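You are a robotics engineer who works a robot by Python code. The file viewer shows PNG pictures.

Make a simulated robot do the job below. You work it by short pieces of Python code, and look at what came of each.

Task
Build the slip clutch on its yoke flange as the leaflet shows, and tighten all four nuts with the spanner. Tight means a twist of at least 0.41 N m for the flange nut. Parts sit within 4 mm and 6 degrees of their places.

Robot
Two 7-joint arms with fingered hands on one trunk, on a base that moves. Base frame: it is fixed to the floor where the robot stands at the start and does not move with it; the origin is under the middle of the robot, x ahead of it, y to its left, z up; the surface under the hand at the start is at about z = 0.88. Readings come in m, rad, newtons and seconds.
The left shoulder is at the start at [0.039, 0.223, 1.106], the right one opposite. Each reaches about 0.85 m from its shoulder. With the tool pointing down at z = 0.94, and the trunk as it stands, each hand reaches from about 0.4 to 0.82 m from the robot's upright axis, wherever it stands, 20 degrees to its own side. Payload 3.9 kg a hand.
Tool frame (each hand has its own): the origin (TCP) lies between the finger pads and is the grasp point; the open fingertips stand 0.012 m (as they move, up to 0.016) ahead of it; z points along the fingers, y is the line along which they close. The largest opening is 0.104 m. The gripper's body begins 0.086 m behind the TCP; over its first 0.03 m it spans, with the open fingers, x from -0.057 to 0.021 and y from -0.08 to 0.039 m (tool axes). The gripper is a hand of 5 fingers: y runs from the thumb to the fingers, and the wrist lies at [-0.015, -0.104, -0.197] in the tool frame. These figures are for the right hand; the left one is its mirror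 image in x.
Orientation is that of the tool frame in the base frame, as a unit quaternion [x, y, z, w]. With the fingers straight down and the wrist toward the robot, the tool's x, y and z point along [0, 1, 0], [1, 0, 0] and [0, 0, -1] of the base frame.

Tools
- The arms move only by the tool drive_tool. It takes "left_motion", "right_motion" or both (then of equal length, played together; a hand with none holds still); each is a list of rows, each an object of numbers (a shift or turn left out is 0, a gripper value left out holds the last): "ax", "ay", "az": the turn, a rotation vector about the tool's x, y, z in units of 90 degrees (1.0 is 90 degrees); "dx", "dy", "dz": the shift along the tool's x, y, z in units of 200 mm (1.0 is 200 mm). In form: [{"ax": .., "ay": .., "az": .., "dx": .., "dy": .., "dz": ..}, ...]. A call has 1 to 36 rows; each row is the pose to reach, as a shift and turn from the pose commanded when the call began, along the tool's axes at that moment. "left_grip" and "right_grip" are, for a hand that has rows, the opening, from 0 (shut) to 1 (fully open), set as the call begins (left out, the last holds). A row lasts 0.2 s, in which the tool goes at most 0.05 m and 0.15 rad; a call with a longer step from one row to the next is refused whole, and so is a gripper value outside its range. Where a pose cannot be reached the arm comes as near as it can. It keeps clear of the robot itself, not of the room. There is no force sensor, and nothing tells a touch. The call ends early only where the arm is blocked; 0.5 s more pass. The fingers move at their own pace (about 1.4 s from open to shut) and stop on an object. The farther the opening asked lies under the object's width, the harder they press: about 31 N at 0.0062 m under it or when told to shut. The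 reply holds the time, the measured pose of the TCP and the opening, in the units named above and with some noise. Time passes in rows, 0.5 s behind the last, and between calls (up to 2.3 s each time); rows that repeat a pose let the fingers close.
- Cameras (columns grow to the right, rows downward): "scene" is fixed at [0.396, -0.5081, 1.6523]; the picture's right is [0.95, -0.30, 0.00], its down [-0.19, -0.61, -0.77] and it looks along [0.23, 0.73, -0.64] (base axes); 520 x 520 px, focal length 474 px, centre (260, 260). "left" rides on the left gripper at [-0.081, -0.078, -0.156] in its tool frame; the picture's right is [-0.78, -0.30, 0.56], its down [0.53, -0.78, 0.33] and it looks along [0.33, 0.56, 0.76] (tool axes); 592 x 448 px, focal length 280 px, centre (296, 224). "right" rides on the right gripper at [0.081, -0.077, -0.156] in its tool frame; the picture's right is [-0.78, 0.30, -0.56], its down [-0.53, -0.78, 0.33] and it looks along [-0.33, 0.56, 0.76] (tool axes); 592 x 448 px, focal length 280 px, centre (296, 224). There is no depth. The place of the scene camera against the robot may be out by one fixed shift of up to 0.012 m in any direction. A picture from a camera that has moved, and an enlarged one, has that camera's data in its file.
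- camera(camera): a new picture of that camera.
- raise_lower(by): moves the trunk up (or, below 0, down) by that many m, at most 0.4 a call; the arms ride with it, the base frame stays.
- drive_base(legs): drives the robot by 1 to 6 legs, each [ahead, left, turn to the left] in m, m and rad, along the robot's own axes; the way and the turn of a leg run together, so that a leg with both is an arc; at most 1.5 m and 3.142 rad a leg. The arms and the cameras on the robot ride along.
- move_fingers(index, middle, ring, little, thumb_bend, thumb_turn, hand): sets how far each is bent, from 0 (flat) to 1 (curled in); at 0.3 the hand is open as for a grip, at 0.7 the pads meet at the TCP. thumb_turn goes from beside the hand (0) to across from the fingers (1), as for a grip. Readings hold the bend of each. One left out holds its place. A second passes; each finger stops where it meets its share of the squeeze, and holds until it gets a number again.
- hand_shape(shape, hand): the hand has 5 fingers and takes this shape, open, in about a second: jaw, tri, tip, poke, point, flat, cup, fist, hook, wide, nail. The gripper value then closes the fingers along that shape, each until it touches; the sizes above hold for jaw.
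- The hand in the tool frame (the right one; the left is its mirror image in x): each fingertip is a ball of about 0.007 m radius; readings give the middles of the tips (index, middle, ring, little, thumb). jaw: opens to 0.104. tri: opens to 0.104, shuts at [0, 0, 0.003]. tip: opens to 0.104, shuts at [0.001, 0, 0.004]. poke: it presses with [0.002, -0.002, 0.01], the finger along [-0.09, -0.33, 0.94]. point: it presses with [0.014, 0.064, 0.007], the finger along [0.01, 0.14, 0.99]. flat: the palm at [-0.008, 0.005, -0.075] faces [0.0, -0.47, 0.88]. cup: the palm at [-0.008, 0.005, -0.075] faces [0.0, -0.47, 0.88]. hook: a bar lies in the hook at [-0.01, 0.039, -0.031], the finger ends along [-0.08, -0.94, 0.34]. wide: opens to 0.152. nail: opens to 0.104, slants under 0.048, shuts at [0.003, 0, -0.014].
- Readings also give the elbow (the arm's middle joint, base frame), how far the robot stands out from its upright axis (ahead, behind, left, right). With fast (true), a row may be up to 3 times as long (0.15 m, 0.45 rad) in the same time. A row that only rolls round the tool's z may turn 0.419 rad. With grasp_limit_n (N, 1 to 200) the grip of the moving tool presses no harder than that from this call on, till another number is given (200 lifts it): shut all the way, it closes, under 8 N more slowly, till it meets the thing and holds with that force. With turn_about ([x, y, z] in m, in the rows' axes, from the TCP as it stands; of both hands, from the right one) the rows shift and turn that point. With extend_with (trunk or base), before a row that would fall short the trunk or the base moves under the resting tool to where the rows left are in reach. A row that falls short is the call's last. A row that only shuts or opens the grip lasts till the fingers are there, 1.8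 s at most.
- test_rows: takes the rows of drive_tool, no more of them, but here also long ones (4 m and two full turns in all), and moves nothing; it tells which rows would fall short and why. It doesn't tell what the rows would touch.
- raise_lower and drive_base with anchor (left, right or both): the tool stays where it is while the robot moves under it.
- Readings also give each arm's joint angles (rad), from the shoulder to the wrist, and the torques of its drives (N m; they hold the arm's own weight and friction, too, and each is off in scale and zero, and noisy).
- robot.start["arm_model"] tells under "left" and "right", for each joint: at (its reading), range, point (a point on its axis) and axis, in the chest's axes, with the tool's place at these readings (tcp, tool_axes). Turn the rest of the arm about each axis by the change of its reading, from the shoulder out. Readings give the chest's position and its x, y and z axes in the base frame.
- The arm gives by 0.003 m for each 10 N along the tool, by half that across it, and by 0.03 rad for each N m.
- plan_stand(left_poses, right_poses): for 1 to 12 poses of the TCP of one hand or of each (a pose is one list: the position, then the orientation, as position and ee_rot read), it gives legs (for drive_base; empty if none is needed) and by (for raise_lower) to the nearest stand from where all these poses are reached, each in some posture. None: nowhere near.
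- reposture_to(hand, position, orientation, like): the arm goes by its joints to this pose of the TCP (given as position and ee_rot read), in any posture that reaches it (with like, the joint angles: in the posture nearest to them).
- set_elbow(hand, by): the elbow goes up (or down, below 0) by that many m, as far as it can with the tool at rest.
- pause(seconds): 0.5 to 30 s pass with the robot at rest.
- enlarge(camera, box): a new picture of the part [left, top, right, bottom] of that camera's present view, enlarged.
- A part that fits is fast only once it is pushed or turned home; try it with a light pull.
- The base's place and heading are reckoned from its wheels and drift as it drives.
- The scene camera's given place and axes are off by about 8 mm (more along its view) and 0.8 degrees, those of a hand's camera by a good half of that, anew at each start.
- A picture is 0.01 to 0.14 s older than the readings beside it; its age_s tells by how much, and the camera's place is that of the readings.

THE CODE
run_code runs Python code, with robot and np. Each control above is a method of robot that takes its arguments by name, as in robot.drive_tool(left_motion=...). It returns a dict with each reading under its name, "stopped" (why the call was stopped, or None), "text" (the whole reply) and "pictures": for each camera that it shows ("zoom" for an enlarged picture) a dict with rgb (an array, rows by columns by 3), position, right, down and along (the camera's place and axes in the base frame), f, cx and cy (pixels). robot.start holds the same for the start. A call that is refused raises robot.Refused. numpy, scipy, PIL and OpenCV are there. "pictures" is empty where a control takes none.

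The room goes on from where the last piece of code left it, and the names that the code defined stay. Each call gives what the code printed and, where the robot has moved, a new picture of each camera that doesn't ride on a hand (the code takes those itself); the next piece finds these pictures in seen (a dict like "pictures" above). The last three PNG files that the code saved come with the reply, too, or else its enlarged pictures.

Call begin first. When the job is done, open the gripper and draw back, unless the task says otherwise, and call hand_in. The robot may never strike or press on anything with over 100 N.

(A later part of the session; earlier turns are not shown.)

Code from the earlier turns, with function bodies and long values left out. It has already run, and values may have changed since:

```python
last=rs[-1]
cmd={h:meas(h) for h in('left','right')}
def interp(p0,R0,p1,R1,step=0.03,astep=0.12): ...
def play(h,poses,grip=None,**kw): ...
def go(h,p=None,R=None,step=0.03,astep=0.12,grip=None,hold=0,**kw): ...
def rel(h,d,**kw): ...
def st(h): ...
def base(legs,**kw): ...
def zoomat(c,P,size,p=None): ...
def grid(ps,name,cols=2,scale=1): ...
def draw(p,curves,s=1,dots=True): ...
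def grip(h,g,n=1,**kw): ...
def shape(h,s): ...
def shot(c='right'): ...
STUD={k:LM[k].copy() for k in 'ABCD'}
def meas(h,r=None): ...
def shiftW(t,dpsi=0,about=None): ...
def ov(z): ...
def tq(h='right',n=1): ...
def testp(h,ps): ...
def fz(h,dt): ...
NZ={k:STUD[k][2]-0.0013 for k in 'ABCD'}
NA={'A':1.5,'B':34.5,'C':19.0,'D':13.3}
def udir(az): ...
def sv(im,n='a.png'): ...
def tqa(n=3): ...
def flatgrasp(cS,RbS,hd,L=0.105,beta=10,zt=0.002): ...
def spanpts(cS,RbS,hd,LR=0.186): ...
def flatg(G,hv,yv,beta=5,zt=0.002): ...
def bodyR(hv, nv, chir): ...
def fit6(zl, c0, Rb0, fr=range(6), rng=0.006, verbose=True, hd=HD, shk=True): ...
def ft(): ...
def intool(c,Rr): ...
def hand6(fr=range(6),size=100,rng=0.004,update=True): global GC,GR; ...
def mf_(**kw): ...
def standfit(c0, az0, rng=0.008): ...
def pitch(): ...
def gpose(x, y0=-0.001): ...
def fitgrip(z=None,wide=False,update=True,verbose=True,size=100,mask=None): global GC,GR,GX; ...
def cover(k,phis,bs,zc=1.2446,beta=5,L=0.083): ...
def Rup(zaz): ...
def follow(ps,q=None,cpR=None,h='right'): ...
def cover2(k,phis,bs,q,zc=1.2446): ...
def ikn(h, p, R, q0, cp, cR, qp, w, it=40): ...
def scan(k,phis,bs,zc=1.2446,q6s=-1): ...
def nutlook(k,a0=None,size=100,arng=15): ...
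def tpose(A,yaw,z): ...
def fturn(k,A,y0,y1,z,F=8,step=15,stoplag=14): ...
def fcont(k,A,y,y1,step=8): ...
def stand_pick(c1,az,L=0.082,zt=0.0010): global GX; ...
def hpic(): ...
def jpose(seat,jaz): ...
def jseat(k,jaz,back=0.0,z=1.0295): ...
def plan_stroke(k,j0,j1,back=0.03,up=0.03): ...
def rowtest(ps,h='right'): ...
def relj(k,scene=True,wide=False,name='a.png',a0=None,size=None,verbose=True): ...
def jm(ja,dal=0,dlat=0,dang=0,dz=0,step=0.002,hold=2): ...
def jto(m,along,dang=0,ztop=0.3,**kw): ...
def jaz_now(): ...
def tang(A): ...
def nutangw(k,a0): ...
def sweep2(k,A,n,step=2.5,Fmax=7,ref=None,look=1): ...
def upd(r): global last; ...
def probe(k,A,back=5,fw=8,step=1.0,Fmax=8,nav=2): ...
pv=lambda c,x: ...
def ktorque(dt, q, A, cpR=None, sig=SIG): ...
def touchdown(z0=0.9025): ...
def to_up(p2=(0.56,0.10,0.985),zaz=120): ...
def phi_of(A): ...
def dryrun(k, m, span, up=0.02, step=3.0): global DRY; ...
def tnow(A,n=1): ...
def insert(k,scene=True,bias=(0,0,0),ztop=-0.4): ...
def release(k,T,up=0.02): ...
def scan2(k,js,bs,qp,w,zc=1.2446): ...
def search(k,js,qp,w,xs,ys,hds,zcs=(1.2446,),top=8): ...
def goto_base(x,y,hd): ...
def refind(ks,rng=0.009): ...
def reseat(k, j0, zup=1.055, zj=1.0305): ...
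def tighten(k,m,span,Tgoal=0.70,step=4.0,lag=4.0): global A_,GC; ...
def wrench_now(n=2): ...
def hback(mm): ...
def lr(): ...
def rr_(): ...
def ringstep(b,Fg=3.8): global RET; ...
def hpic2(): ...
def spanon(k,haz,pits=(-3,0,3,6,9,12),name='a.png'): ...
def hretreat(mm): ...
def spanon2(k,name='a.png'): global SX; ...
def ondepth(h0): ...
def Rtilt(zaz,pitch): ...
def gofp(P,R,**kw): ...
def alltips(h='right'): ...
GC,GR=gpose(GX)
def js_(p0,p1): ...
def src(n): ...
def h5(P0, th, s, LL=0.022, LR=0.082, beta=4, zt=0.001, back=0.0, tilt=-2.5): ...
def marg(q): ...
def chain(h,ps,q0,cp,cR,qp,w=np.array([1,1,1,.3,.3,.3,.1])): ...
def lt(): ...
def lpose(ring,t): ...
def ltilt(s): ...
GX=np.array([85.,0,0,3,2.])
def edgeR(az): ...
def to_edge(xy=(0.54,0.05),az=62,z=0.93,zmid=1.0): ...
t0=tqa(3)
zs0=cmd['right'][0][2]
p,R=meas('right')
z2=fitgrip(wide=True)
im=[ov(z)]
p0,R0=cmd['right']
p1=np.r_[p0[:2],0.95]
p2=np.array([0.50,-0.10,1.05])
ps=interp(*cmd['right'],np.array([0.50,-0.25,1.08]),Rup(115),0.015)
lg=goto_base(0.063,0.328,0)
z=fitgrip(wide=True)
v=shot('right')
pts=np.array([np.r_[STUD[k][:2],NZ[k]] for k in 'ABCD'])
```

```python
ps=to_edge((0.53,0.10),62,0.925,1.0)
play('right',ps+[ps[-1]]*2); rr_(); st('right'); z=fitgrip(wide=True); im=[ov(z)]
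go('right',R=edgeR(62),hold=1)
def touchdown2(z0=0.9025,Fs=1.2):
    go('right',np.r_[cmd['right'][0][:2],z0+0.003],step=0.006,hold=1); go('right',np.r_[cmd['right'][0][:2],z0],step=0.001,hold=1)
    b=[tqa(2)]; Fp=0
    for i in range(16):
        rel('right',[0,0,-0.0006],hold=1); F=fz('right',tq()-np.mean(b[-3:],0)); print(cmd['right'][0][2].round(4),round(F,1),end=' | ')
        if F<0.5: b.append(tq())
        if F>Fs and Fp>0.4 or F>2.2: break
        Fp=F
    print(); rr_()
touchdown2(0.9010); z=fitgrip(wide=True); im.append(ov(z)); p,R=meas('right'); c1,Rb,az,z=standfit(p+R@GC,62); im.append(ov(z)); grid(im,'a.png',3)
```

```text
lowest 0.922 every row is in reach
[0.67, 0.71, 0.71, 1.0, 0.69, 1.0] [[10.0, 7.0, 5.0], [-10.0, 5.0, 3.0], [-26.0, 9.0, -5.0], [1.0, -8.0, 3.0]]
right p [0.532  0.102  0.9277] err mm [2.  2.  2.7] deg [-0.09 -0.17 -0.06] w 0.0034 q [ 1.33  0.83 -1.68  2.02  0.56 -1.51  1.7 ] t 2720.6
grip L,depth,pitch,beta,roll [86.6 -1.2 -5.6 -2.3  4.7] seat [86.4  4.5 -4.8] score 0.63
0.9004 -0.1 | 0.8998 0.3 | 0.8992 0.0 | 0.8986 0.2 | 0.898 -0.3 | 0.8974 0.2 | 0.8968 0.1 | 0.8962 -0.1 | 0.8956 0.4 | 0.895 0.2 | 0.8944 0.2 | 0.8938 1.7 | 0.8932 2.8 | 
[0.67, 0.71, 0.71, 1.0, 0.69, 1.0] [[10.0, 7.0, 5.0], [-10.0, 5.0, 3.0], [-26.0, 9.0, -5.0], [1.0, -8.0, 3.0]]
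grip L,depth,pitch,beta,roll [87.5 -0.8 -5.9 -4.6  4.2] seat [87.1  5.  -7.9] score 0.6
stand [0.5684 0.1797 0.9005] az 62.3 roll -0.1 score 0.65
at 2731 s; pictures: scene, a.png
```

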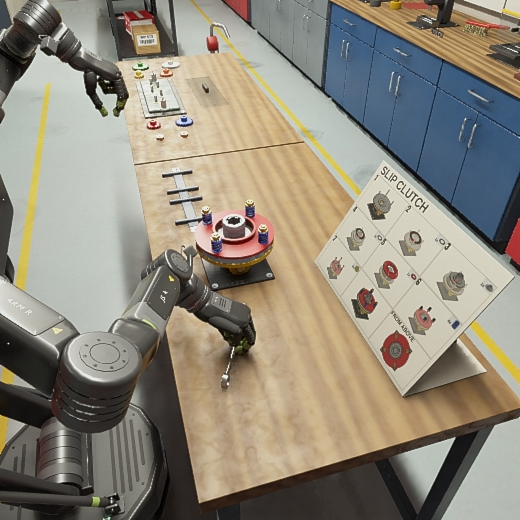

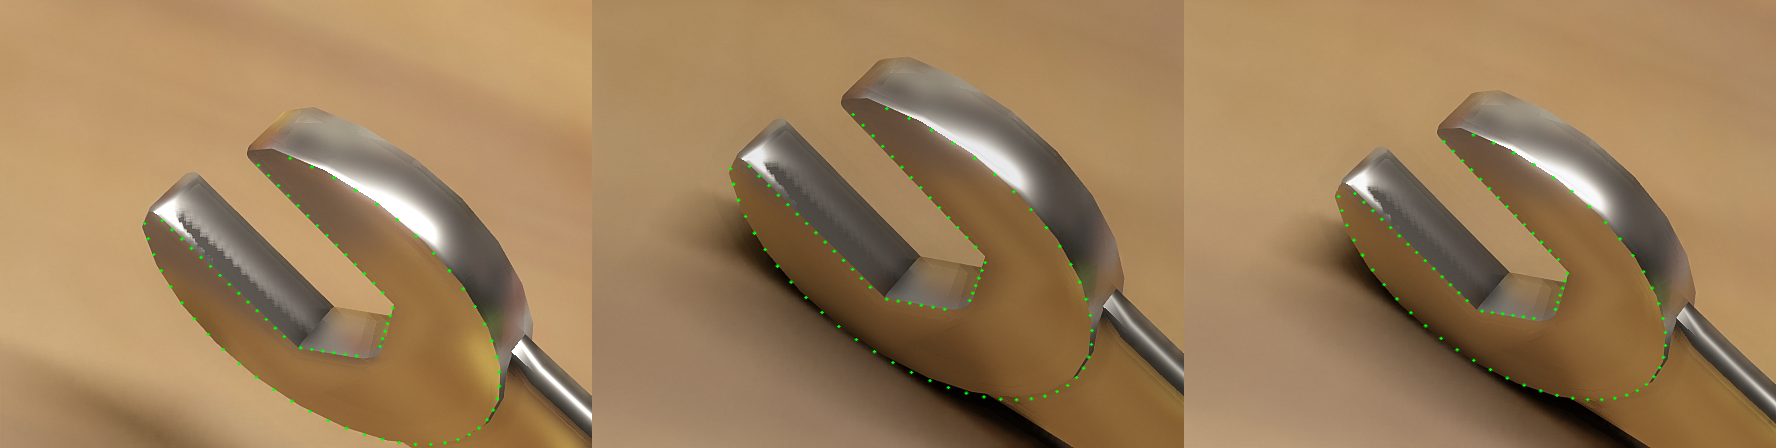

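```python
rel('right',[0,0,0.001],hold=1)
upd(robot.move_fingers(hand='right',ring=0.55)); rr_()
upd(robot.move_fingers(hand='right',index=0.58,middle=0.58,thumb_bend=0.58)); rr_(); upd(robot.pause(seconds=0.5)); rr_()
c1,Rb,az,z=standfit(c1,az,0.004); im=[ov(z)]
rel('right',[0,0,0.035],step=0.006,hold=1); shape('right','tri'); grip('right',0.3,2); rr_()
c2,Rb,az2,z=standfit(c1,az,0.005); im.append(ov(z)); im.append(zoomat('scene',[0.53,0.1,0.89],120)['rgb']); grid(im,'a.png',3)
```

```text
[0.67, 0.71, 0.58, 1.0, 0.69, 1.0] [[10.0, 7.0, 5.0], [-10.0, 5.0, 3.0], [-27.0, 23.0, 0.0], [1.0, -8.0, 3.0]]
[0.57, 0.61, 0.55, 1.0, 0.58, 1.0] [[6.0, 16.0, 7.0], [-10.0, 19.0, 3.0], [-29.0, 26.0, 1.0], [-2.0, -24.0, 3.0]]
[0.59, 0.57, 0.55, 1.0, 0.58, 1.0] [[5.0, 13.0, 7.0], [-10.0, 24.0, 3.0], [-29.0, 26.0, 1.0], [-2.0, -24.0, 3.0]]
stand [0.5686 0.1789 0.9005] az 62.1 roll 0.6 score 0.64
[0.58, 0.58, 0.95, 0.96, 0.56, 1.0] [[9.0, 23.0, 4.0], [-9.0, 23.0, 3.0], [-24.0, -7.0, -56.0], [-0.0, -24.0, 2.0]]
stand [0.568  0.1801 0.9005] az 62.0 roll 0.4 score 0.64
at 2739 s; pictures: scene, a.png
```

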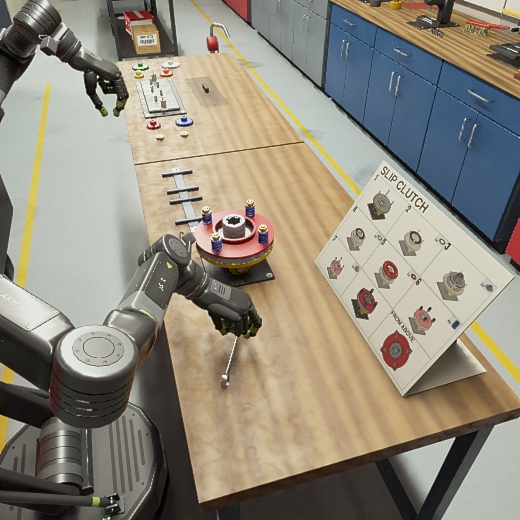

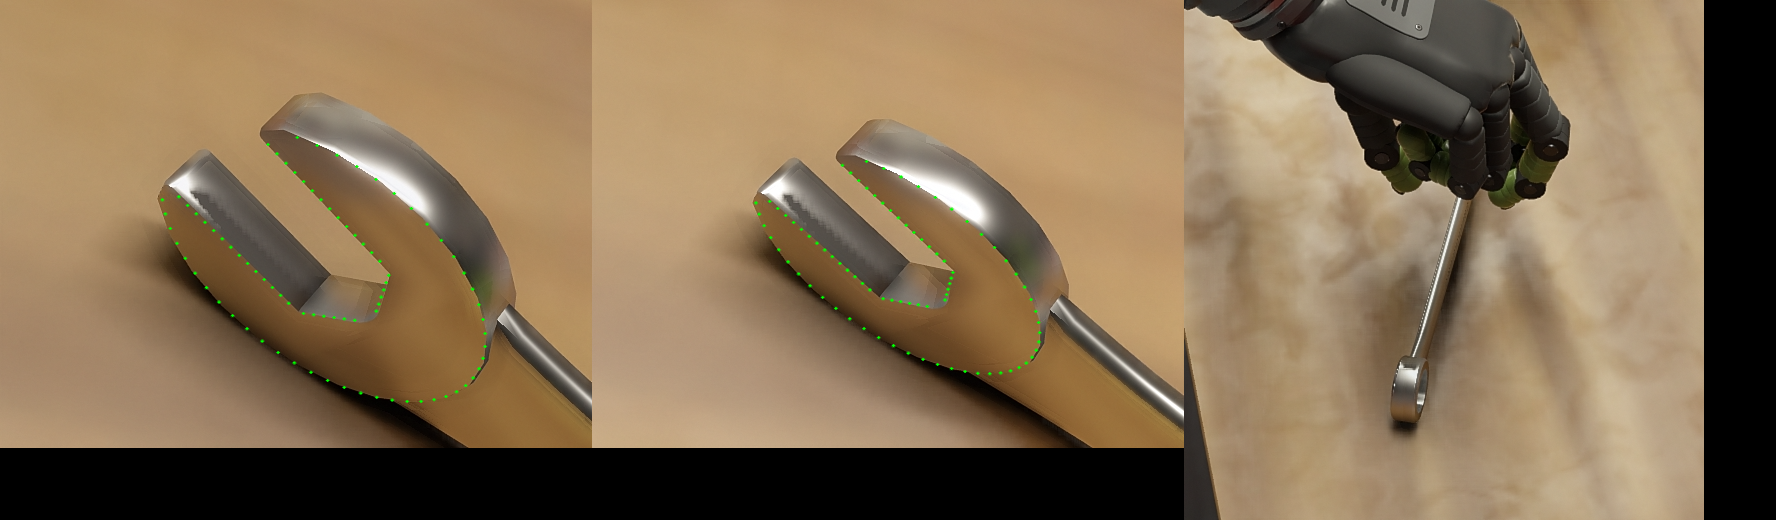

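```python
def mavg(n=3,h='right'):
    P=[meas(h)[0]]
    for i in range(n-1): upd(robot.pause(seconds=0.5)); P.append(meas(h)[0])
    return np.mean(P,0)
def stand_pick2(c1,az,L=0.084,zt=-0.0005,beta=5,F=12):
    global GX
    hv=udir(az)+[0,0,0.0055/0.186]; hv/=np.linalg.norm(hv); yv=udir(az-90); seat=c1+0.003*yv
    pG,RG=flatg(seat-L*hv,hv,yv,beta=beta,zt=zt); pG=pG+0.001*yv
    go('right',pG+[0,0,0.02],RG,step=0.008,hold=1); go('right',pG+[0,0,0.005],RG,step=0.006,hold=2); e=mavg()-cmd['right'][0]
    go('right',pG-e*[0.8,0.8,0.8],RG,step=0.002,hold=3); print('miss',((mavg()-pG)*1000).round(1))
    grip('right',0.12,2,grasp_limit_n=7); ft(); p,R=meas('right'); ims=[zoomat('right',p+0.01*hv,160)['rgb']]
    grip('right',0.0,3,grasp_limit_n=7); ft(); ims.append(zoomat('right',p+0.01*hv,160)['rgb'])
    rel('right',[0,0,0.012],step=0.003,hold=2); ft(); grip('right',0.0,3,grasp_limit_n=F); ft(); p,R=meas('right'); ims.append(zoomat('right',p+0.01*hv,160)['rgb'])
    GX=np.array([L*1000,0,0,beta,2.]); z=fitgrip(wide=True); ims.append(ov(z))
    sv(np.vstack([np.hstack(ims[:2]),np.hstack(ims[2:])]))
stand_pick2(c2,az2)
```

```text
miss [1.1 0.1 1.4]
tips [ 9.2 14.6  4. ] [-8.3 13.1  3.5] [ -0.2 -14.2   2.6] w 0.0118 [0.65, 0.65, 0.95, 0.96, 0.66, 1.0]
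tips [8.7 6.9 3.7] [-9.3  7.6  4. ] [ -0.7 -10.1   2.9] w 0.0029 [0.7, 0.7, 0.99, 1.0, 0.68, 1.0]
tips [8.7 6.9 3.7] [-9.2  5.3  4.2] [ -0.7 -10.1   2.9] w 0.0031 [0.7, 0.7, 1.0, 1.0, 0.68, 1.0]
tips [8.2 6.9 2.7] [-7.9  5.6  2.6] [-0.2 -8.7  1.9] w 0.0033 [0.7, 0.7, 1.0, 1.0, 0.68, 1.0]
grip L,depth,pitch,beta,roll [80.8  1.9 -0.5  4.5  3.1] seat [80.6 -3.3  8. ] score 0.61
at 2750 s; pictures: scene, a.png
```

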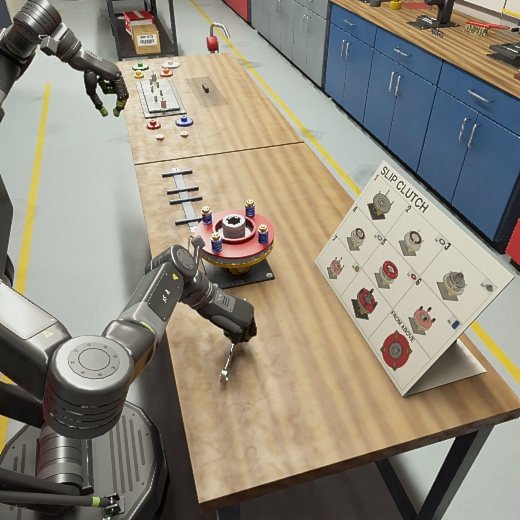

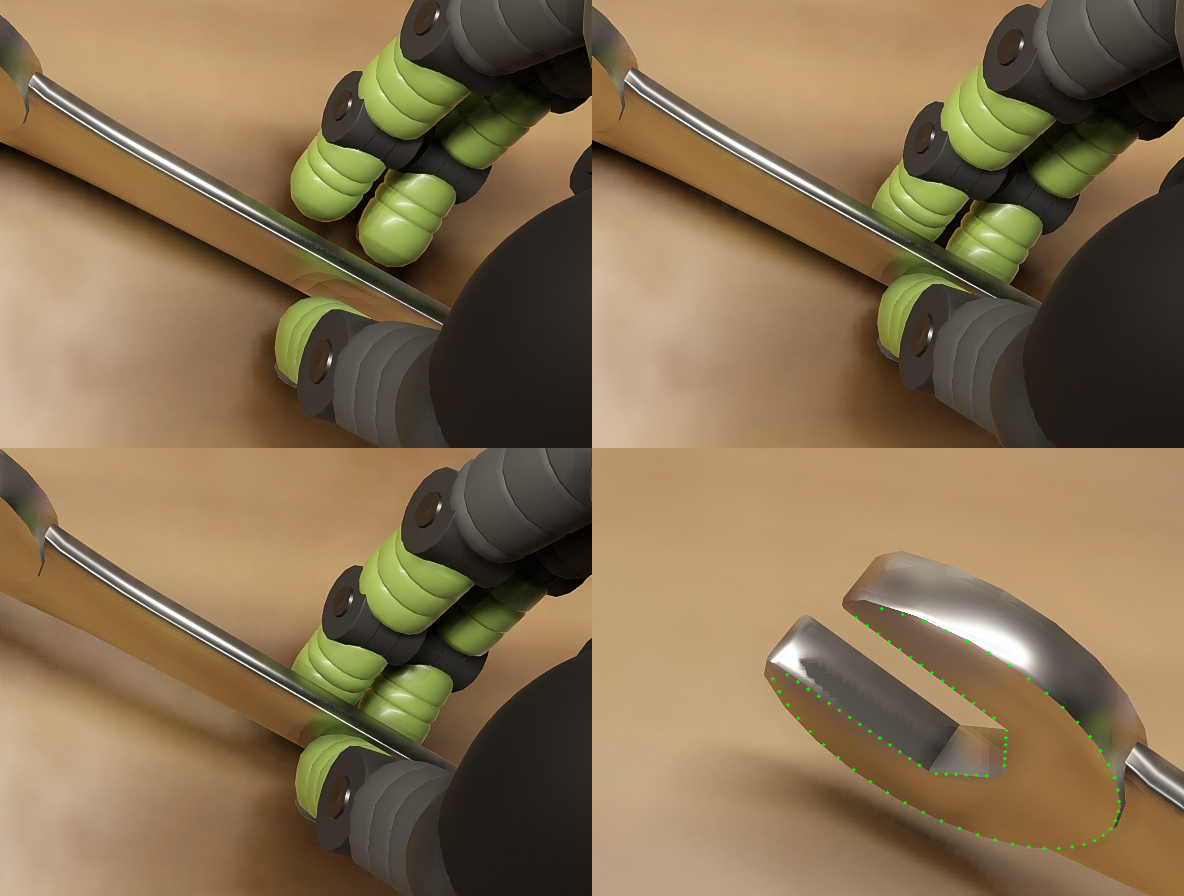

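```python
def ringtip(): return np.array(last['right_fingertips'][2])*1000
def backstop(gap=0.5,b0=0.76):
    zt=GX[1]-9.2-26*np.sin(np.radians(GX[3]))-6.8-gap; print('aim z',round(zt,1))
    upd(robot.move_fingers(hand='right',ring=b0)); upd(robot.pause(seconds=1.0)); b=b0; print(b,ringtip().round(1))
    for i in range(12):
        dz=zt-ringtip()[2]
        if dz<0.6: break
        b-=float(np.clip(dz/330*0.6,0.003,0.02)); upd(robot.move_fingers(hand='right',ring=float(b))); upd(robot.pause(seconds=0.5)); print(round(b,3),ringtip().round(1),last['right_bend'])
        if b<0.70: break
    return b
RB=backstop(); upd(robot.pause(seconds=2)); rr_(); z=fitgrip(wide=True)
p,R=meas('right'); grid([zoomat('right',p-0.02*R[:,0],170),ov(z),zoomat('scene',p,50)],'a.png',3)
```

```text
aim z -16.6
0.76 [-24.8  -4.9 -56.6]
0.74 [-24.9  -4.8 -49. ] [0.7, 0.7, 0.9, 1.0, 0.69, 1.0]
0.72 [-25.   -6.3 -41. ] [0.7, 0.7, 0.87, 1.0, 0.69, 1.0]
0.7 [-24.7  -7.2 -34.3] [0.7, 0.7, 0.85, 1.0, 0.69, 1.0]
0.68 [-27.   -5.7 -28.1] [0.7, 0.7, 0.81, 1.0, 0.69, 1.0]
[0.7, 0.7, 0.81, 1.0, 0.69, 1.0] [[8.0, 7.0, 3.0], [-8.0, 6.0, 5.0], [-27.0, -6.0, -28.0], [0.0, -9.0, 3.0]]
grip L,depth,pitch,beta,roll [80.8  2.6 -0.4  3.9  2.5] seat [80.6 -3.5  7.9] score 0.62
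at 2759 s; pictures: scene, a.png
```

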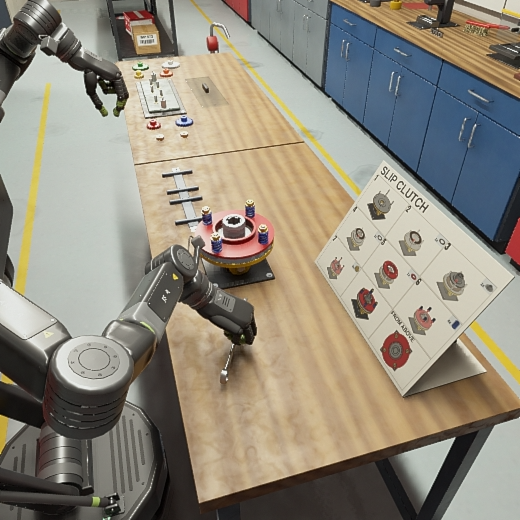

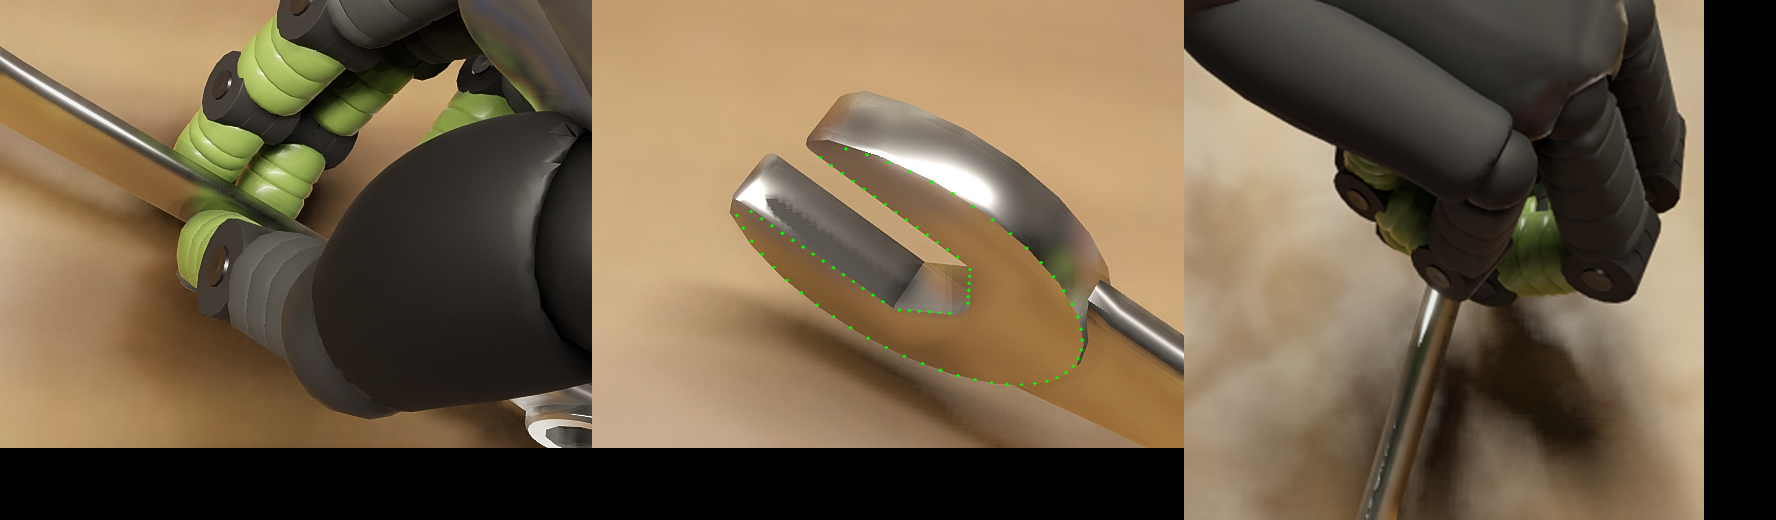

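```python
for b in (0.78,0.78,0.78,0.78,0.78):
    upd(robot.move_fingers(hand='right',ring=b)); print(b,ringtip().round(1),last['right_bend'])
print(last['text'][:600])
```

```text
0.78 [-25.4 -10.9 -27.6] [0.7, 0.7, 0.83, 1.0, 0.69, 1.0]
0.78 [-25.  -10.4 -23. ] [0.7, 0.7, 0.81, 1.0, 0.69, 1.0]
0.78 [-24.5 -10.9 -18. ] [0.7, 0.7, 0.79, 1.0, 0.69, 1.0]
0.78 [-25.5  -9.6 -15.3] [0.7, 0.7, 0.78, 1.0, 0.69, 1.0]
0.78 [-25.5  -9.6 -15.3] [0.7, 0.7, 0.78, 1.0, 0.69, 1.0]
t: 2763.9
left_position: [0.3761, 0.5917, 1.2203]
left_ee_rot: [0.715, 0.699, -0.001, 0.0]
left_width: 0.0098
left_shape: tri
left_bend: [0.65, 0.66, 0.95, 0.96, 0.66, 1.0]
left_fingertips: [[-0.0081, 0.0122, 0.0042], [0.0091, 0.0119, 0.0044], [0.0252, -0.0067, -0.0556], [0.0369, -0.007, -0.0626], [0.0, -0.0131, 0.0028]]
left_joint angles: [2.1, 1.337, -1.328, 2.386, 1.646, -1.663, 1.033]
left_joint torques: [7.22, -3.92, 4.05, -4.15, -0.74, 0.32, 0.15]
left_elbow: [0.1554, 0.8602, 1.2913]
right_position: [0.5378, 0.1078, 0.9114]
right_ee_rot: [0.855, 0.516, 0.049, -0.028]
right_width: 0.0027
at 2764 s; pictures: scene
```

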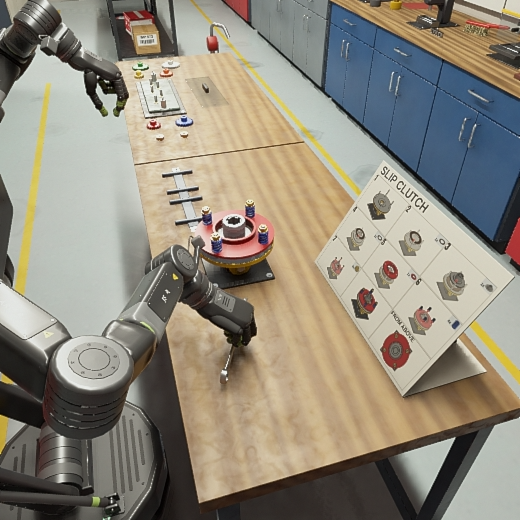

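```python
z=fitgrip(wide=True); im=[ov(z)]
go('right',R=edgeR(62),hold=1); go('right',np.r_[cmd['right'][0][:2],0.903],step=0.003,hold=2); t0=tqa(3); zs0=cmd['right'][0][2]
for i in range(20):
    rel('right',[0,0,-0.0009],hold=1); F=fz('right',tq()-t0); print(cmd['right'][0][2].round(4),meas('right')[0][2].round(4),'F',round(F,1),(np.array(last['right_fingertips'])[[0,1,2,4]]*1000).round(0).tolist())
    if F>13: break
p,R=meas('right'); z=fitgrip(wide=True); im+=[ov(z),zoomat('right',p-0.02*R[:,0],170)['rgb'],zoomat('scene',p,50)['rgb']]
go('right',np.r_[cmd['right'][0][:2],0.911],step=0.002,hold=2); rr_(); z=fitgrip(wide=True); grid(im,'a.png',2)
```

```text
grip L,depth,pitch,beta,roll [80.8  1.9 -0.3  4.2  2.5] seat [80.6 -3.5  7.8] score 0.62
0.9021 0.9028 F 0.0 [[8.0, 7.0, 3.0], [-8.0, 6.0, 5.0], [-26.0, -10.0, -15.0], [0.0, -9.0, 3.0]]
0.9012 0.9027 F 0.0 [[8.0, 7.0, 3.0], [-8.0, 6.0, 5.0], [-26.0, -10.0, -15.0], [0.0, -9.0, 3.0]]
0.9003 0.9004 F 0.0 [[8.0, 7.0, 3.0], [-8.0, 6.0, 5.0], [-26.0, -10.0, -15.0], [0.0, -9.0, 3.0]]
0.8994 0.8997 F -0.1 [[8.0, 7.0, 3.0], [-8.0, 6.0, 5.0], [-26.0, -10.0, -15.0], [0.0, -9.0, 3.0]]
0.8985 0.8989 F -0.1 [[8.0, 7.0, 3.0], [-8.0, 6.0, 5.0], [-26.0, -10.0, -15.0], [0.0, -9.0, 3.0]]
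0.8976 0.8988 F -0.1 [[8.0, 7.0, 3.0], [-8.0, 6.0, 5.0], [-26.0, -10.0, -15.0], [0.0, -9.0, 3.0]]
0.8967 0.8976 F 2.1 [[8.0, 7.0, 3.0], [-8.0, 6.0, 3.0], [-26.0, -10.0, -15.0], [-1.0, -9.0, 3.0]]
0.8958 0.8974 F 3.5 [[8.0, 7.0, 3.0], [-8.0, 6.0, 3.0], [-26.0, -10.0, -15.0], [-1.0, -9.0, 3.0]]
0.8949 0.8972 F 5.0 [[8.0, 7.0, 3.0], [-8.0, 6.0, 3.0], [-26.0, -10.0, -15.0], [-1.0, -9.0, 3.0]]
0.894 0.8972 F 4.9 [[8.0, 7.0, 3.0], [-8.0, 6.0, 3.0], [-26.0, -10.0, -15.0], [-1.0, -9.0, 3.0]]
0.8931 0.8967 F 6.4 [[8.0, 7.0, 3.0], [-8.0, 6.0, 3.0], [-26.0, -10.0, -15.0], [-1.0, -9.0, 3.0]]
0.8922 0.8965 F 8.0 [[8.0, 7.0, 3.0], [-8.0, 6.0, 3.0], [-26.0, -10.0, -15.0], [-1.0, -9.0, 3.0]]
0.8913 0.8964 F 7.9 [[8.0, 7.0, 3.0], [-8.0, 6.0, 3.0], [-26.0, -10.0, -15.0], [-1.0, -9.0, 3.0]]
0.8904 0.897 F 9.2 [[8.0, 7.0, 3.0], [-8.0, 6.0, 3.0], [-26.0, -10.0, -15.0], [-1.0, -9.0, 3.0]]
0.8895 0.8961 F 10.7 [[8.0, 6.0, 3.0], [-8.0, 6.0, 3.0], [-26.0, -10.0, -15.0], [-1.0, -9.0, 3.0]]
0.8886 0.8952 F 9.2 [[9.0, 8.0, 3.0], [-7.0, 6.0, 3.0], [-25.0, -10.0, -16.0], [-1.0, -9.0, 3.0]]
0.8877 0.8951 F 11.9 [[9.0, 8.0, 3.0], [-7.0, 6.0, 3.0], [-24.0, -9.0, -16.0], [-1.0, -9.0, 3.0]]
0.8868 0.8948 F 14.3 [[9.0, 8.0, 3.0], [-8.0, 6.0, 4.0], [-25.0, -10.0, -15.0], [-1.0, -9.0, 3.0]]
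grip L,depth,pitch,beta,roll [83.8 -0.6 -1.   1.3  2.8] seat [83.9 -2.6  1.2] score 0.62
[0.7, 0.7, 0.78, 1.0, 0.69, 1.0] [[8.0, 7.0, 4.0], [-8.0, 7.0, 4.0], [-25.0, -8.0, -14.0], [-1.0, -9.0, 2.0]]
grip L,depth,pitch,beta,roll [83.1  0.7  1.4  1.9  4.5] seat [83.  -6.1  3.2] score 0.65
at 2780 s; pictures: scene, a.png
```

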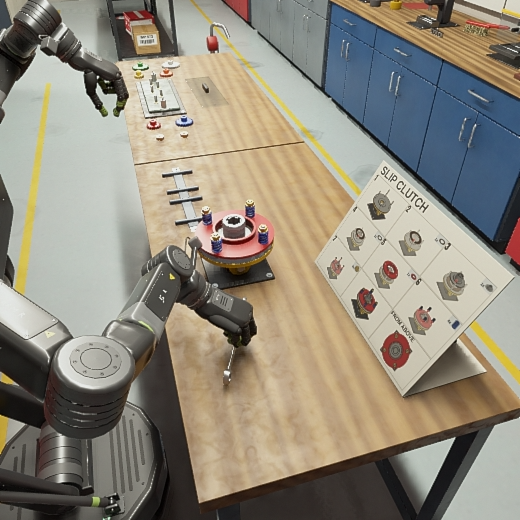

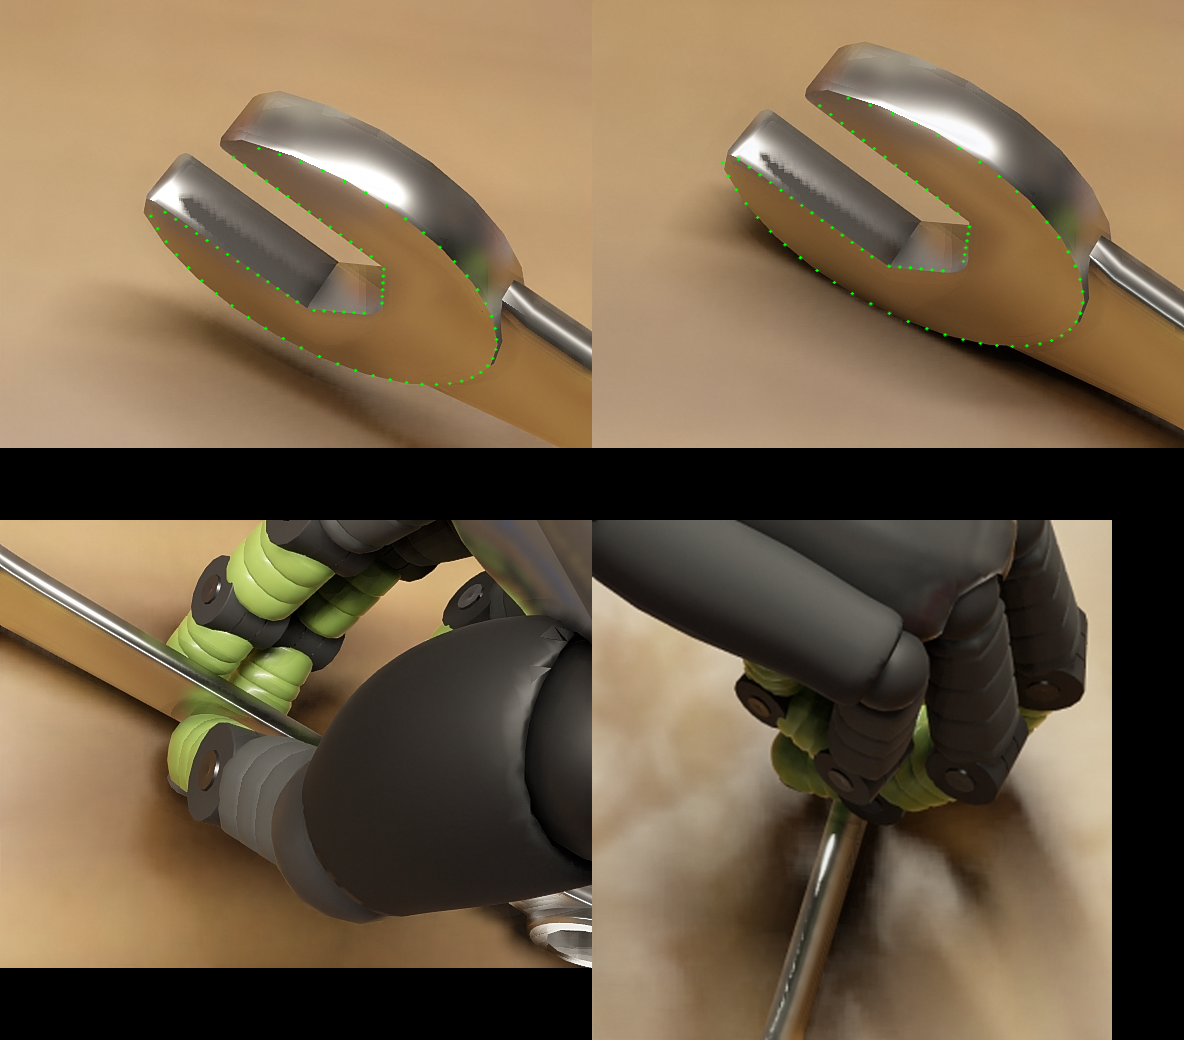

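```python
import linecache, dis
for n in ['insert','dryrun','fitgrip','nutangw']:
    f=globals()[n]; co=f.__code__; print('##',n,co.co_filename,co.co_firstlineno)
    L=linecache.getlines(co.co_filename)
    if L: 
        ends=max(l for _,_,l in co.co_lines() if l); print(''.join(L[co.co_firstlineno-1:ends]))
    else:
        cur=None; s=''
        for i in dis.get_instructions(f):
            ln=i.positions.lineno if hasattr(i,'positions') else None
            if ln!=cur: s+='\n%s: '%ln; cur=ln
            if i.opname.startswith(('LOAD','STORE','BINARY_OP','COMPARE','KW_NAMES')) and i.argrepr: s+=('=' if i.opname.startswith('STORE') else '')+i.argrepr.replace('NULL + ','').replace('NULL|self + ','.')[:30]+' '
            elif i.opname.startswith('CALL'): s+='() '
            elif i.opname=='UNARY_NEGATIVE': s+='neg '
        print(s)
```

```text
## insert <string> 1

1: 
2: None =t0 =ims 
3: bias ims k scene <code object meas_ at 0x7f5e0e =meas_ 
7: meas_ True ('wide',) () =m, m 4 NA k 
8: (22, 22, 13, 6, 1.5) =tgt 
9: NA k m 3 - 30 + 60 % 30 - =dang 
10: tgt 22 bool(==) m 0 24 bool(<) abs + NULL m 1 () 0.8 bool(<) -1.2 m 2 bool(<) 2.4 bool(<) abs + NULL dang () 3.5 bool(<) 
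11: tgt 13 bool(==) abs + NULL m 1 () 1.5 bool(>) -2.2 m 2 bool(<) 3.2 bool(<) print + NULL 'not aligned' () sv + NULL np vstack + NULL|self ims -3 None () () 
12: tgt 13 bool(==) tq + NULL () =t0 
13: tgt 13 bool(<) m 0 np clip + NULL|self m 1 -0.6 0.6 () m 2 None =m 
14: jto + NULL m, tgt dang, tgt 13 bool(>=) 0.8 0 * tgt 10 bool(>) 0.3 ztop ('ztop',) () meas_ () =m 
15: t0 
16: fdir + NULL tq + NULL () t0 - udir + NULL m 3 () () 0 =F print + NULL '  push' round + NULL F 1 () () 
17: F 5.5 bool(>) m 0 tgt 3.5 + bool(>) print + NULL 'blocked' () sv + NULL np vstack + NULL|self ims -3 None () () 
8: 
18: sv + NULL np vstack + NULL|self ims -2 None () () m 
## dryrun <string> 1

1: 
4: m =al, lat =dz, ja =an cmd 'right' =home, home 0 home 1 GC @ + udir + NULL ja () al * 1000 / + udir + NULL ja 90 + () lat * 1000 / + =s 
5: rel + NULL 'right' 0 0 up, dz 1000 / - 0.005 ('step',) () jm + NULL ja, al lat 0.006 0 ('dal', 'dlat', 'step', 'hold' () 
6: play + NULL 'right' arc + NULL 'right' s 5.0 pre + 3 ('step',) () () play + NULL 'right' arc + NULL 'right' s -2.5 () () phi_of + NULL s () =ph0 =rows 
7: range + NULL int + NULL np ceil + NULL|self span, pre + 2.5 + step / () () () =i 
8: arc + NULL 'right' s, step neg () =ps play + NULL 'right' ps ps -1 + () =r rows append + NULL|self ph0, step i 1 + * - tq + NULL () np array + NULL|self last 'right_joint angles' () () 
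9: err + NULL 'right' () =e 
10: np linalg norm + NULL|self e 0 () 5 bool(>) np linalg norm + NULL|self e 1 () 1.5 bool(>) r get + NULL|self 'stopped' () print + NULL 'dry run short at' step, i 1 + * e () 
7: 
11: np array + NULL|self rows r =r r 0 =r () =x np array + NULL|self rows r =r r 1 =r () =T np polyfit + NULL|self x x mean + NULL|self () - T len + NULL x () 14 bool(<) 2 3 () =c 
12: x mean + NULL|self () c x min + NULL|self () x max + NULL|self () =DRY print + NULL 'dry' x max + NULL|self () round + NULL|self 1 () x min + NULL|self () round + NULL|self 1 () 'resid' T np array + NULL|self x x mean + NULL|self () - v =v pv + NULL c v () =v () - std + NULL|self 0 () round + NULL|self 2 () 'q' rows 0 2 round + NULL|self 2 () rows -1 2 round + NULL|self 2 () () 
13: phi_of + NULL s () 0 * np degrees + NULL|self np arctan2 home 0 None 2 s None 2 - None None -1 () () 0 * + =back 
14: home 1 cmd 'right' 1 T @ =Rr np degrees + NULL|self np arctan2 + NULL|self Rr (1, 0) Rr (0, 0) () () =ang play + NULL 'right' arc + NULL 'right' s ang 4 ('step',) () () 
15: go + NULL 'right' np r_ home 0 None 2 cmd 'right' 0 2 home 1 0.006 ('step',) () go + NULL 'right' home () 0.005 2 ('step', 'hold') () 
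None: 
11: =r 
None: 
11: =r 
None: 
12: =v 
## fitgrip <string> 1

1: 
3: meas + NULL 'right' () =p =R z zoomat + NULL 'right' p R gpose + NULL GX () 0 @ + size () =z C + NULL z () =cam_ cam_ 'f' 0.185 / 1000 / =px 
4: SPM =P0 =T0 
5: mask P0 mask T0 mask =P0 =T0 
6: P0 R T0 cam_ p <code object sc at 0x7f5e0e926 =sc 
8: gradim + NULL z max + NULL 1 0.4 px * () () =G gradim + NULL z max + NULL 0.8 0.14 px * () () =G2 =out 
9: wide GX 4 np array + NULL|self (-6, 0, 6) () + GX 4 =ro 
10: wide 2 1 =w 
11: np arange + NULL|self -2 w * 2.1 w * 1 () dl dp db =dl np arange + NULL|self -2 w * 2.1 w * 0.5 () =dp np arange + NULL|self -2 w * 2.1 w * 2 () =db sc GX 0 dl + GX 1 GX 2 dp + GX 3 db + ro G () GX 0 dl + GX 1 GX 2 dp + GX 3 db + ro =cand =dp =dl =db 
12: np array + NULL|self max + NULL cand () 1 None () =x 
13: G 1.0 G2 0.4 =Gk =sg 
14: minimize + NULL Gk sc <code object <lambda> at 0x7f5 x 'Nelder-Mead' dict + NULL np vstack + NULL|self x x np diag + NULL|self (0.5, 1, 0.4, 1, 2) () sg * + () 0.01 1e-05 ('initial_simplex', 'xatol', ' () ('method', 'options') () =s s x =x 
13: 
15: out append + NULL|self s fun neg tuple + NULL x () () 
9: 
16: max + NULL out () =scv =x np array + NULL|self x () =x gpose + NULL x () =c =Rb SPM 0 R Rb @ T @ p + R c @ + z 'ov' 
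17: verbose print + NULL 'grip L,depth,pitch,beta,roll' x round + NULL|self 1 () 'seat' c 1000 * round + NULL|self 1 () 'score' round + NULL scv 2 () () 
18: update x =GX c Rb =GC =GR 
19: z 
None: 
11: =db =dp =dl 
## nutangw <string> 1

1: 
2: meas + NULL 'right' () =p, R p, R GC @ + =c0 zoomat + NULL 'right' c0 70 () =z C + NULL z () =cam_ cam_ 'position' =cp cam_ 'f' np linalg norm + NULL|self cp c0 - () / 1000 / =px 
3: gradim + NULL z max + NULL 1 0.3 px * () () =G np arange + NULL|self -4 4.1 0.5 () =g c0 (0, 0, 0.0005) + =c0 R None None 0 =u R None None 2 =v 
4: c0 cam_ cp u v <code object <lambda> at 0x7f5 =f 
5: np array + NULL|self min + NULL g a b =a np arange + NULL|self -7 7.1 0.5 () =b, f a, b a0 10 / G () a, b a0 10 / =b =a () 1 None () =x 
6: G gradim + NULL z max + NULL 0.8 0.12 px * () () =G 
7: minimize + NULL f, x G 'Nelder-Mead' dict + NULL np vstack + NULL|self x, x np eye + NULL|self 3 () 0.3 * + () 0.02 0.0001 ('initial_simplex', 'xatol', ' () ('args', 'method', 'options') () =s, s x =x 
6: 
8: nutmodel + NULL c0 u x 0 * v x 1 * 1.5 * + 1000 / + x 2 10 * cp False ('full',) () 0 z 'ov' x 2 10 * z s fun neg 
None: 
5: =b =a
at 2780 s; pictures: none, as the robot has not moved
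```

```python
z=to_up((0.56,0.10,0.985),125); rr_()
j0=38.0
p,R=jpose(jseat('D',j0,0.045,1.06),j0); print(p,testp('right',interp(*cmd['right'],p,R,0.015,0.06)))
pm_=np.r_[cmd['right'][0][:2],1.06]; go('right',pm_,step=0.015); go('right',p,R,step=0.015,astep=0.06,hold=3); st('right')
d=refind(['D','C','A'],0.011); print(d)
```

```text
tips [8.3 7.1 3.8] [-6.9  8.2  4.2] [-0.4 -7.8  1.6] w 0.0026 [0.7, 0.69, 0.78, 1.0, 0.69, 1.0]
grip L,depth,pitch,beta,roll [81.   0.6  2.8  1.5  7.1] seat [80.8 -8.   2.4] score 0.71
[0.7, 0.69, 0.78, 1.0, 0.69, 1.0] [[8.0, 7.0, 4.0], [-7.0, 8.0, 4.0], [-26.0, -7.0, -15.0], [-0.0, -8.0, 2.0]]
[0.4612 0.2069 1.0561] every row is in reach
right p [0.4617 0.2099 1.0561] err mm [0.5 3.  0. ] deg [-0.13 -0.17 -0.02] w 0.0026 q [ 1.3   0.62 -1.27  1.3   2.1  -1.82  1.48] t 2792.3
nut [0.5428 0.3019 1.0292] ang 37.2 score 0.6 axis [0. 0. 1.]
D [-2.5  2.4  0. ]
nut [0.666  0.3084 1.0287] ang 32.4 score 0.0 axis [0. 0. 1.]
C [10.6 10.6  0. ]
nut [0.5506 0.3986 1.0292] ang -1.4 score 0.17 axis [0. 0. 1.]
A [  3.5 -10.7   0. ]
[-0.0039 -0.0008  0.    ]
at 2792 s; pictures: scene, a.png
```

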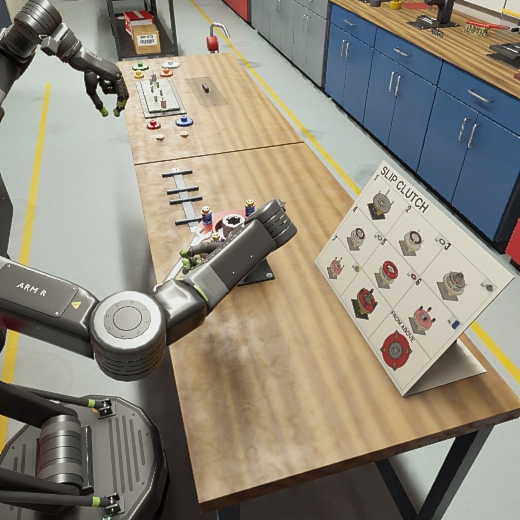

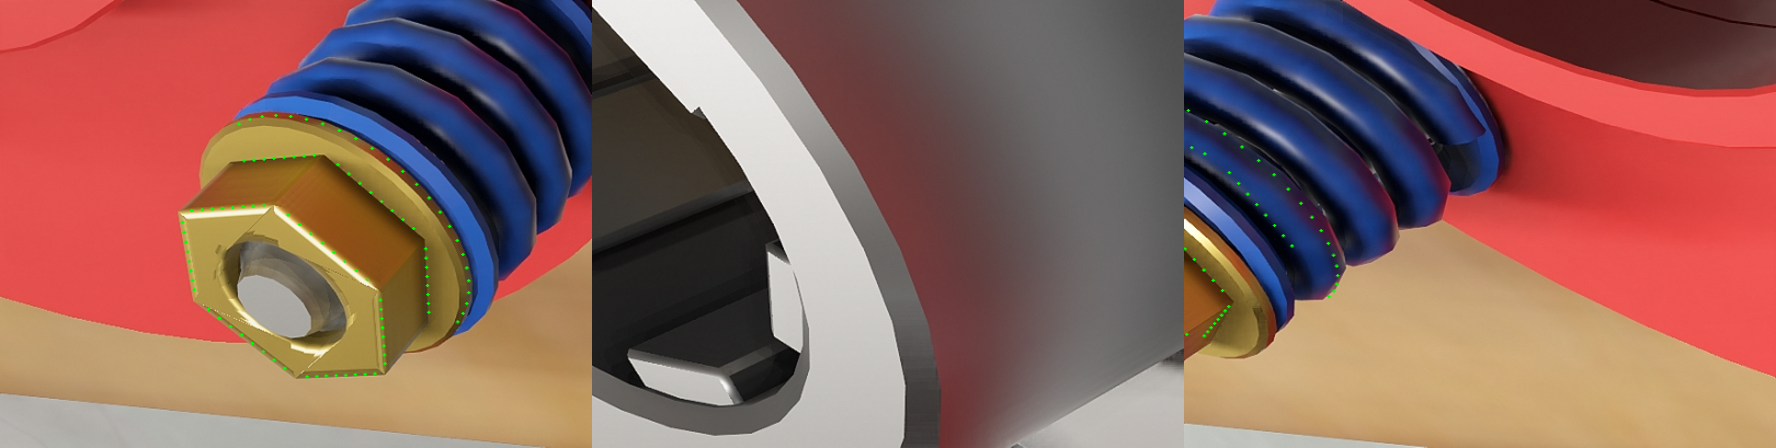

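```python
shiftW([0.0025,-0.0024,0]); NA['D']=37.2
reseat('D',37.2); rr_(); m=relj('D',scene=True,wide=True)
print(rowtest(plan_stroke('D',37.2,-28)))
```

```text
right p [0.4688 0.2168 1.0271] err mm [0.2 2.2 0.6] deg [-0.19 -0.15  0.05] w 0.0026 q [ 1.27  0.56 -1.29  1.22  2.06 -1.83  1.43] t 2794.9
[0.7, 0.69, 0.78, 1.0, 0.69, 1.0] [[8.0, 7.0, 4.0], [-7.0, 8.0, 5.0], [-26.0, -7.0, -15.0], [-0.0, -8.0, 2.0]]
grip L,depth,pitch,beta,roll [82.3  0.2  3.6  0.5  7.1] seat [82.  -9.1  0.5] score 0.62
 wrist: along 30.7 lat -4.2 jaw top rel nut top 0.9 | jaw az 38.0 nut 37.3 dang -0.7 normal [0.009 0.008 1.   ] nut [0.5454 0.298  1.0292]
 both : along 30.5 lat -3.5 jaw top rel nut top 1.3 | scene jaw az 38.5 nut 37.2 miss 0.3 ray angle 53
every row is in reach
right fingertips at the last pose, as now bent (base frame): [[0.449, 0.338, 1.018], [0.434, 0.343, 1.018], [0.414, 0.33, 1.036], [0.389, 0.279, 1.043], [0.441, 0.34, 1.034]]
at 2795 s; pictures: scene, a.png
```

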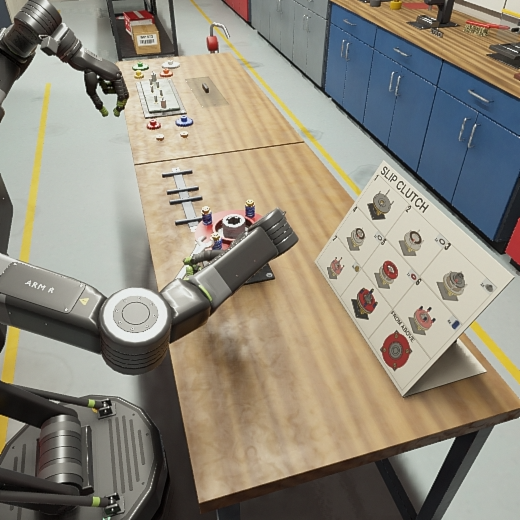

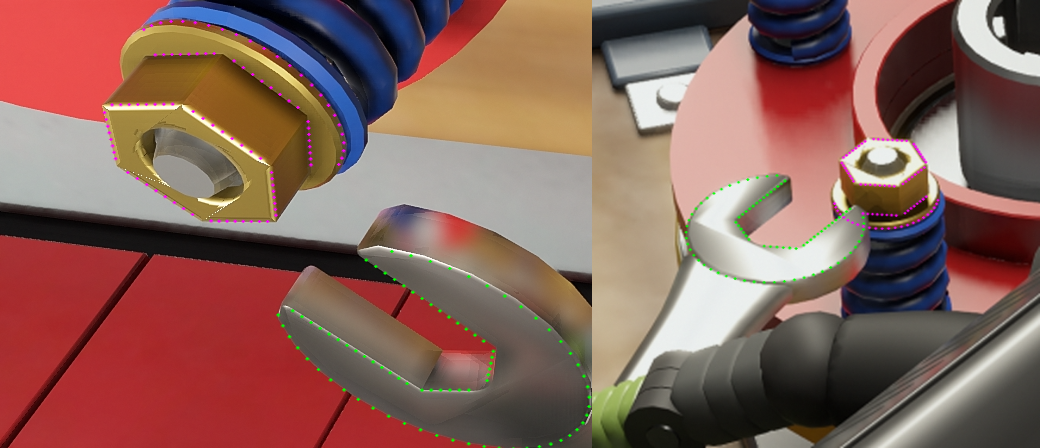

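```python
dryrun('D',m,62); rr_()
m=insert('D',scene=True); print(m); rr_()
```

```text
dry -127.7 -190.7 resid [0.24 0.38 0.14 0.19 0.04 0.05 0.03] q [ 1.33  0.47 -1.31  1.08  2.09 -1.86  1.41] [ 1.27  0.86 -1.42  2.09  1.58 -0.82  2.93]
[0.7, 0.68, 0.78, 1.0, 0.69, 1.0] [[8.0, 7.0, 4.0], [-7.0, 8.0, 5.0], [-26.0, -7.0, -15.0], [-0.0, -8.0, 2.0]]
grip L,depth,pitch,beta,roll [82.9  0.   5.   0.1  7.6] seat [ 82.3 -11.2  -0.2] score 0.7
 wrist: along 31.3 lat -0.3 jaw top rel nut top 1.3 | jaw az 37.5 nut 37.4 dang -0.1 normal [ 0.003 -0.018  1.   ] nut [0.5455 0.2991 1.0292]
 both : along 31.4 lat -0.6 jaw top rel nut top 1.1 | scene jaw az 37.8 nut 37.8 miss 0.1 ray angle 53
grip L,depth,pitch,beta,roll [81.   1.4  4.7 -0.1  7.6] seat [ 80.5 -10.6   0.8] score 0.68
 wrist: along 22.6 lat -1.7 jaw top rel nut top 0.5 | jaw az 37.4 nut 37.3 dang -0.1 normal [ 0.005 -0.014  1.   ] nut [0.5447 0.2974 1.0292]
 both : along 22.3 lat -0.6 jaw top rel nut top 1.2 | scene jaw az 38.5 nut 38.6 miss 0.1 ray angle 53
grip L,depth,pitch,beta,roll [82.3  0.8  4.9 -1.3  7.8] seat [ 81.7 -11.   -1.4] score 0.74
 wrist: along 12.7 lat -0.4 jaw top rel nut top -0.4 | jaw az 36.1 nut 38.1 dang 2.0 normal [ 0.002 -0.019  1.   ] nut [0.5456 0.2983 1.0292]
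 both : along 12.5 lat 0.2 jaw top rel nut top -0.1 | scene jaw az 36.9 nut 36.5 miss 0.1 ray angle 53
  push 0.1
grip L,depth,pitch,beta,roll [83.2 -1.8  3.4  0.4  7.7] seat [82.8 -8.9 -1.5] score 0.58
 wrist: along 6.3 lat -1.5 jaw top rel nut top -1.5 | jaw az 37.6 nut 38.7 dang 1.1 normal [0.02  0.005 1.   ] nut [0.5472 0.2986 1.0292]
 both : along 6.1 lat -0.7 jaw top rel nut top -1.1 | scene jaw az 36.9 nut 37.2 miss 0.1 ray angle 53
  push 0.1
grip L,depth,pitch,beta,roll [82.9 -0.5  3.8  0.6  7.3] seat [82.6 -9.4 -0.1] score 0.64
 wrist: along 2.8 lat -1.9 jaw top rel nut top -1.0 | jaw az 37.6 nut 37.7 dang 0.1 normal [0.011 0.003 1.   ] nut [0.5478 0.298  1.0292]
 both : along 2.4 lat -0.2 jaw top rel nut top -0.1 | scene jaw az 38.0 nut 37.3 miss 0.4 ray angle 54
  push -0.0
[np.float64(2.367482646200315), np.float64(-0.2121192940500784), np.float64(-0.1282105842576996), np.float64(37.57875424699277), np.float64(37.67216939399586)]
[0.7, 0.68, 0.78, 1.0, 0.69, 1.0] [[8.0, 7.0, 4.0], [-7.0, 8.0, 5.0], [-26.0, -7.0, -15.0], [-0.0, -8.0, 2.0]]
at 2828 s; pictures: scene, t.png, a.png
```

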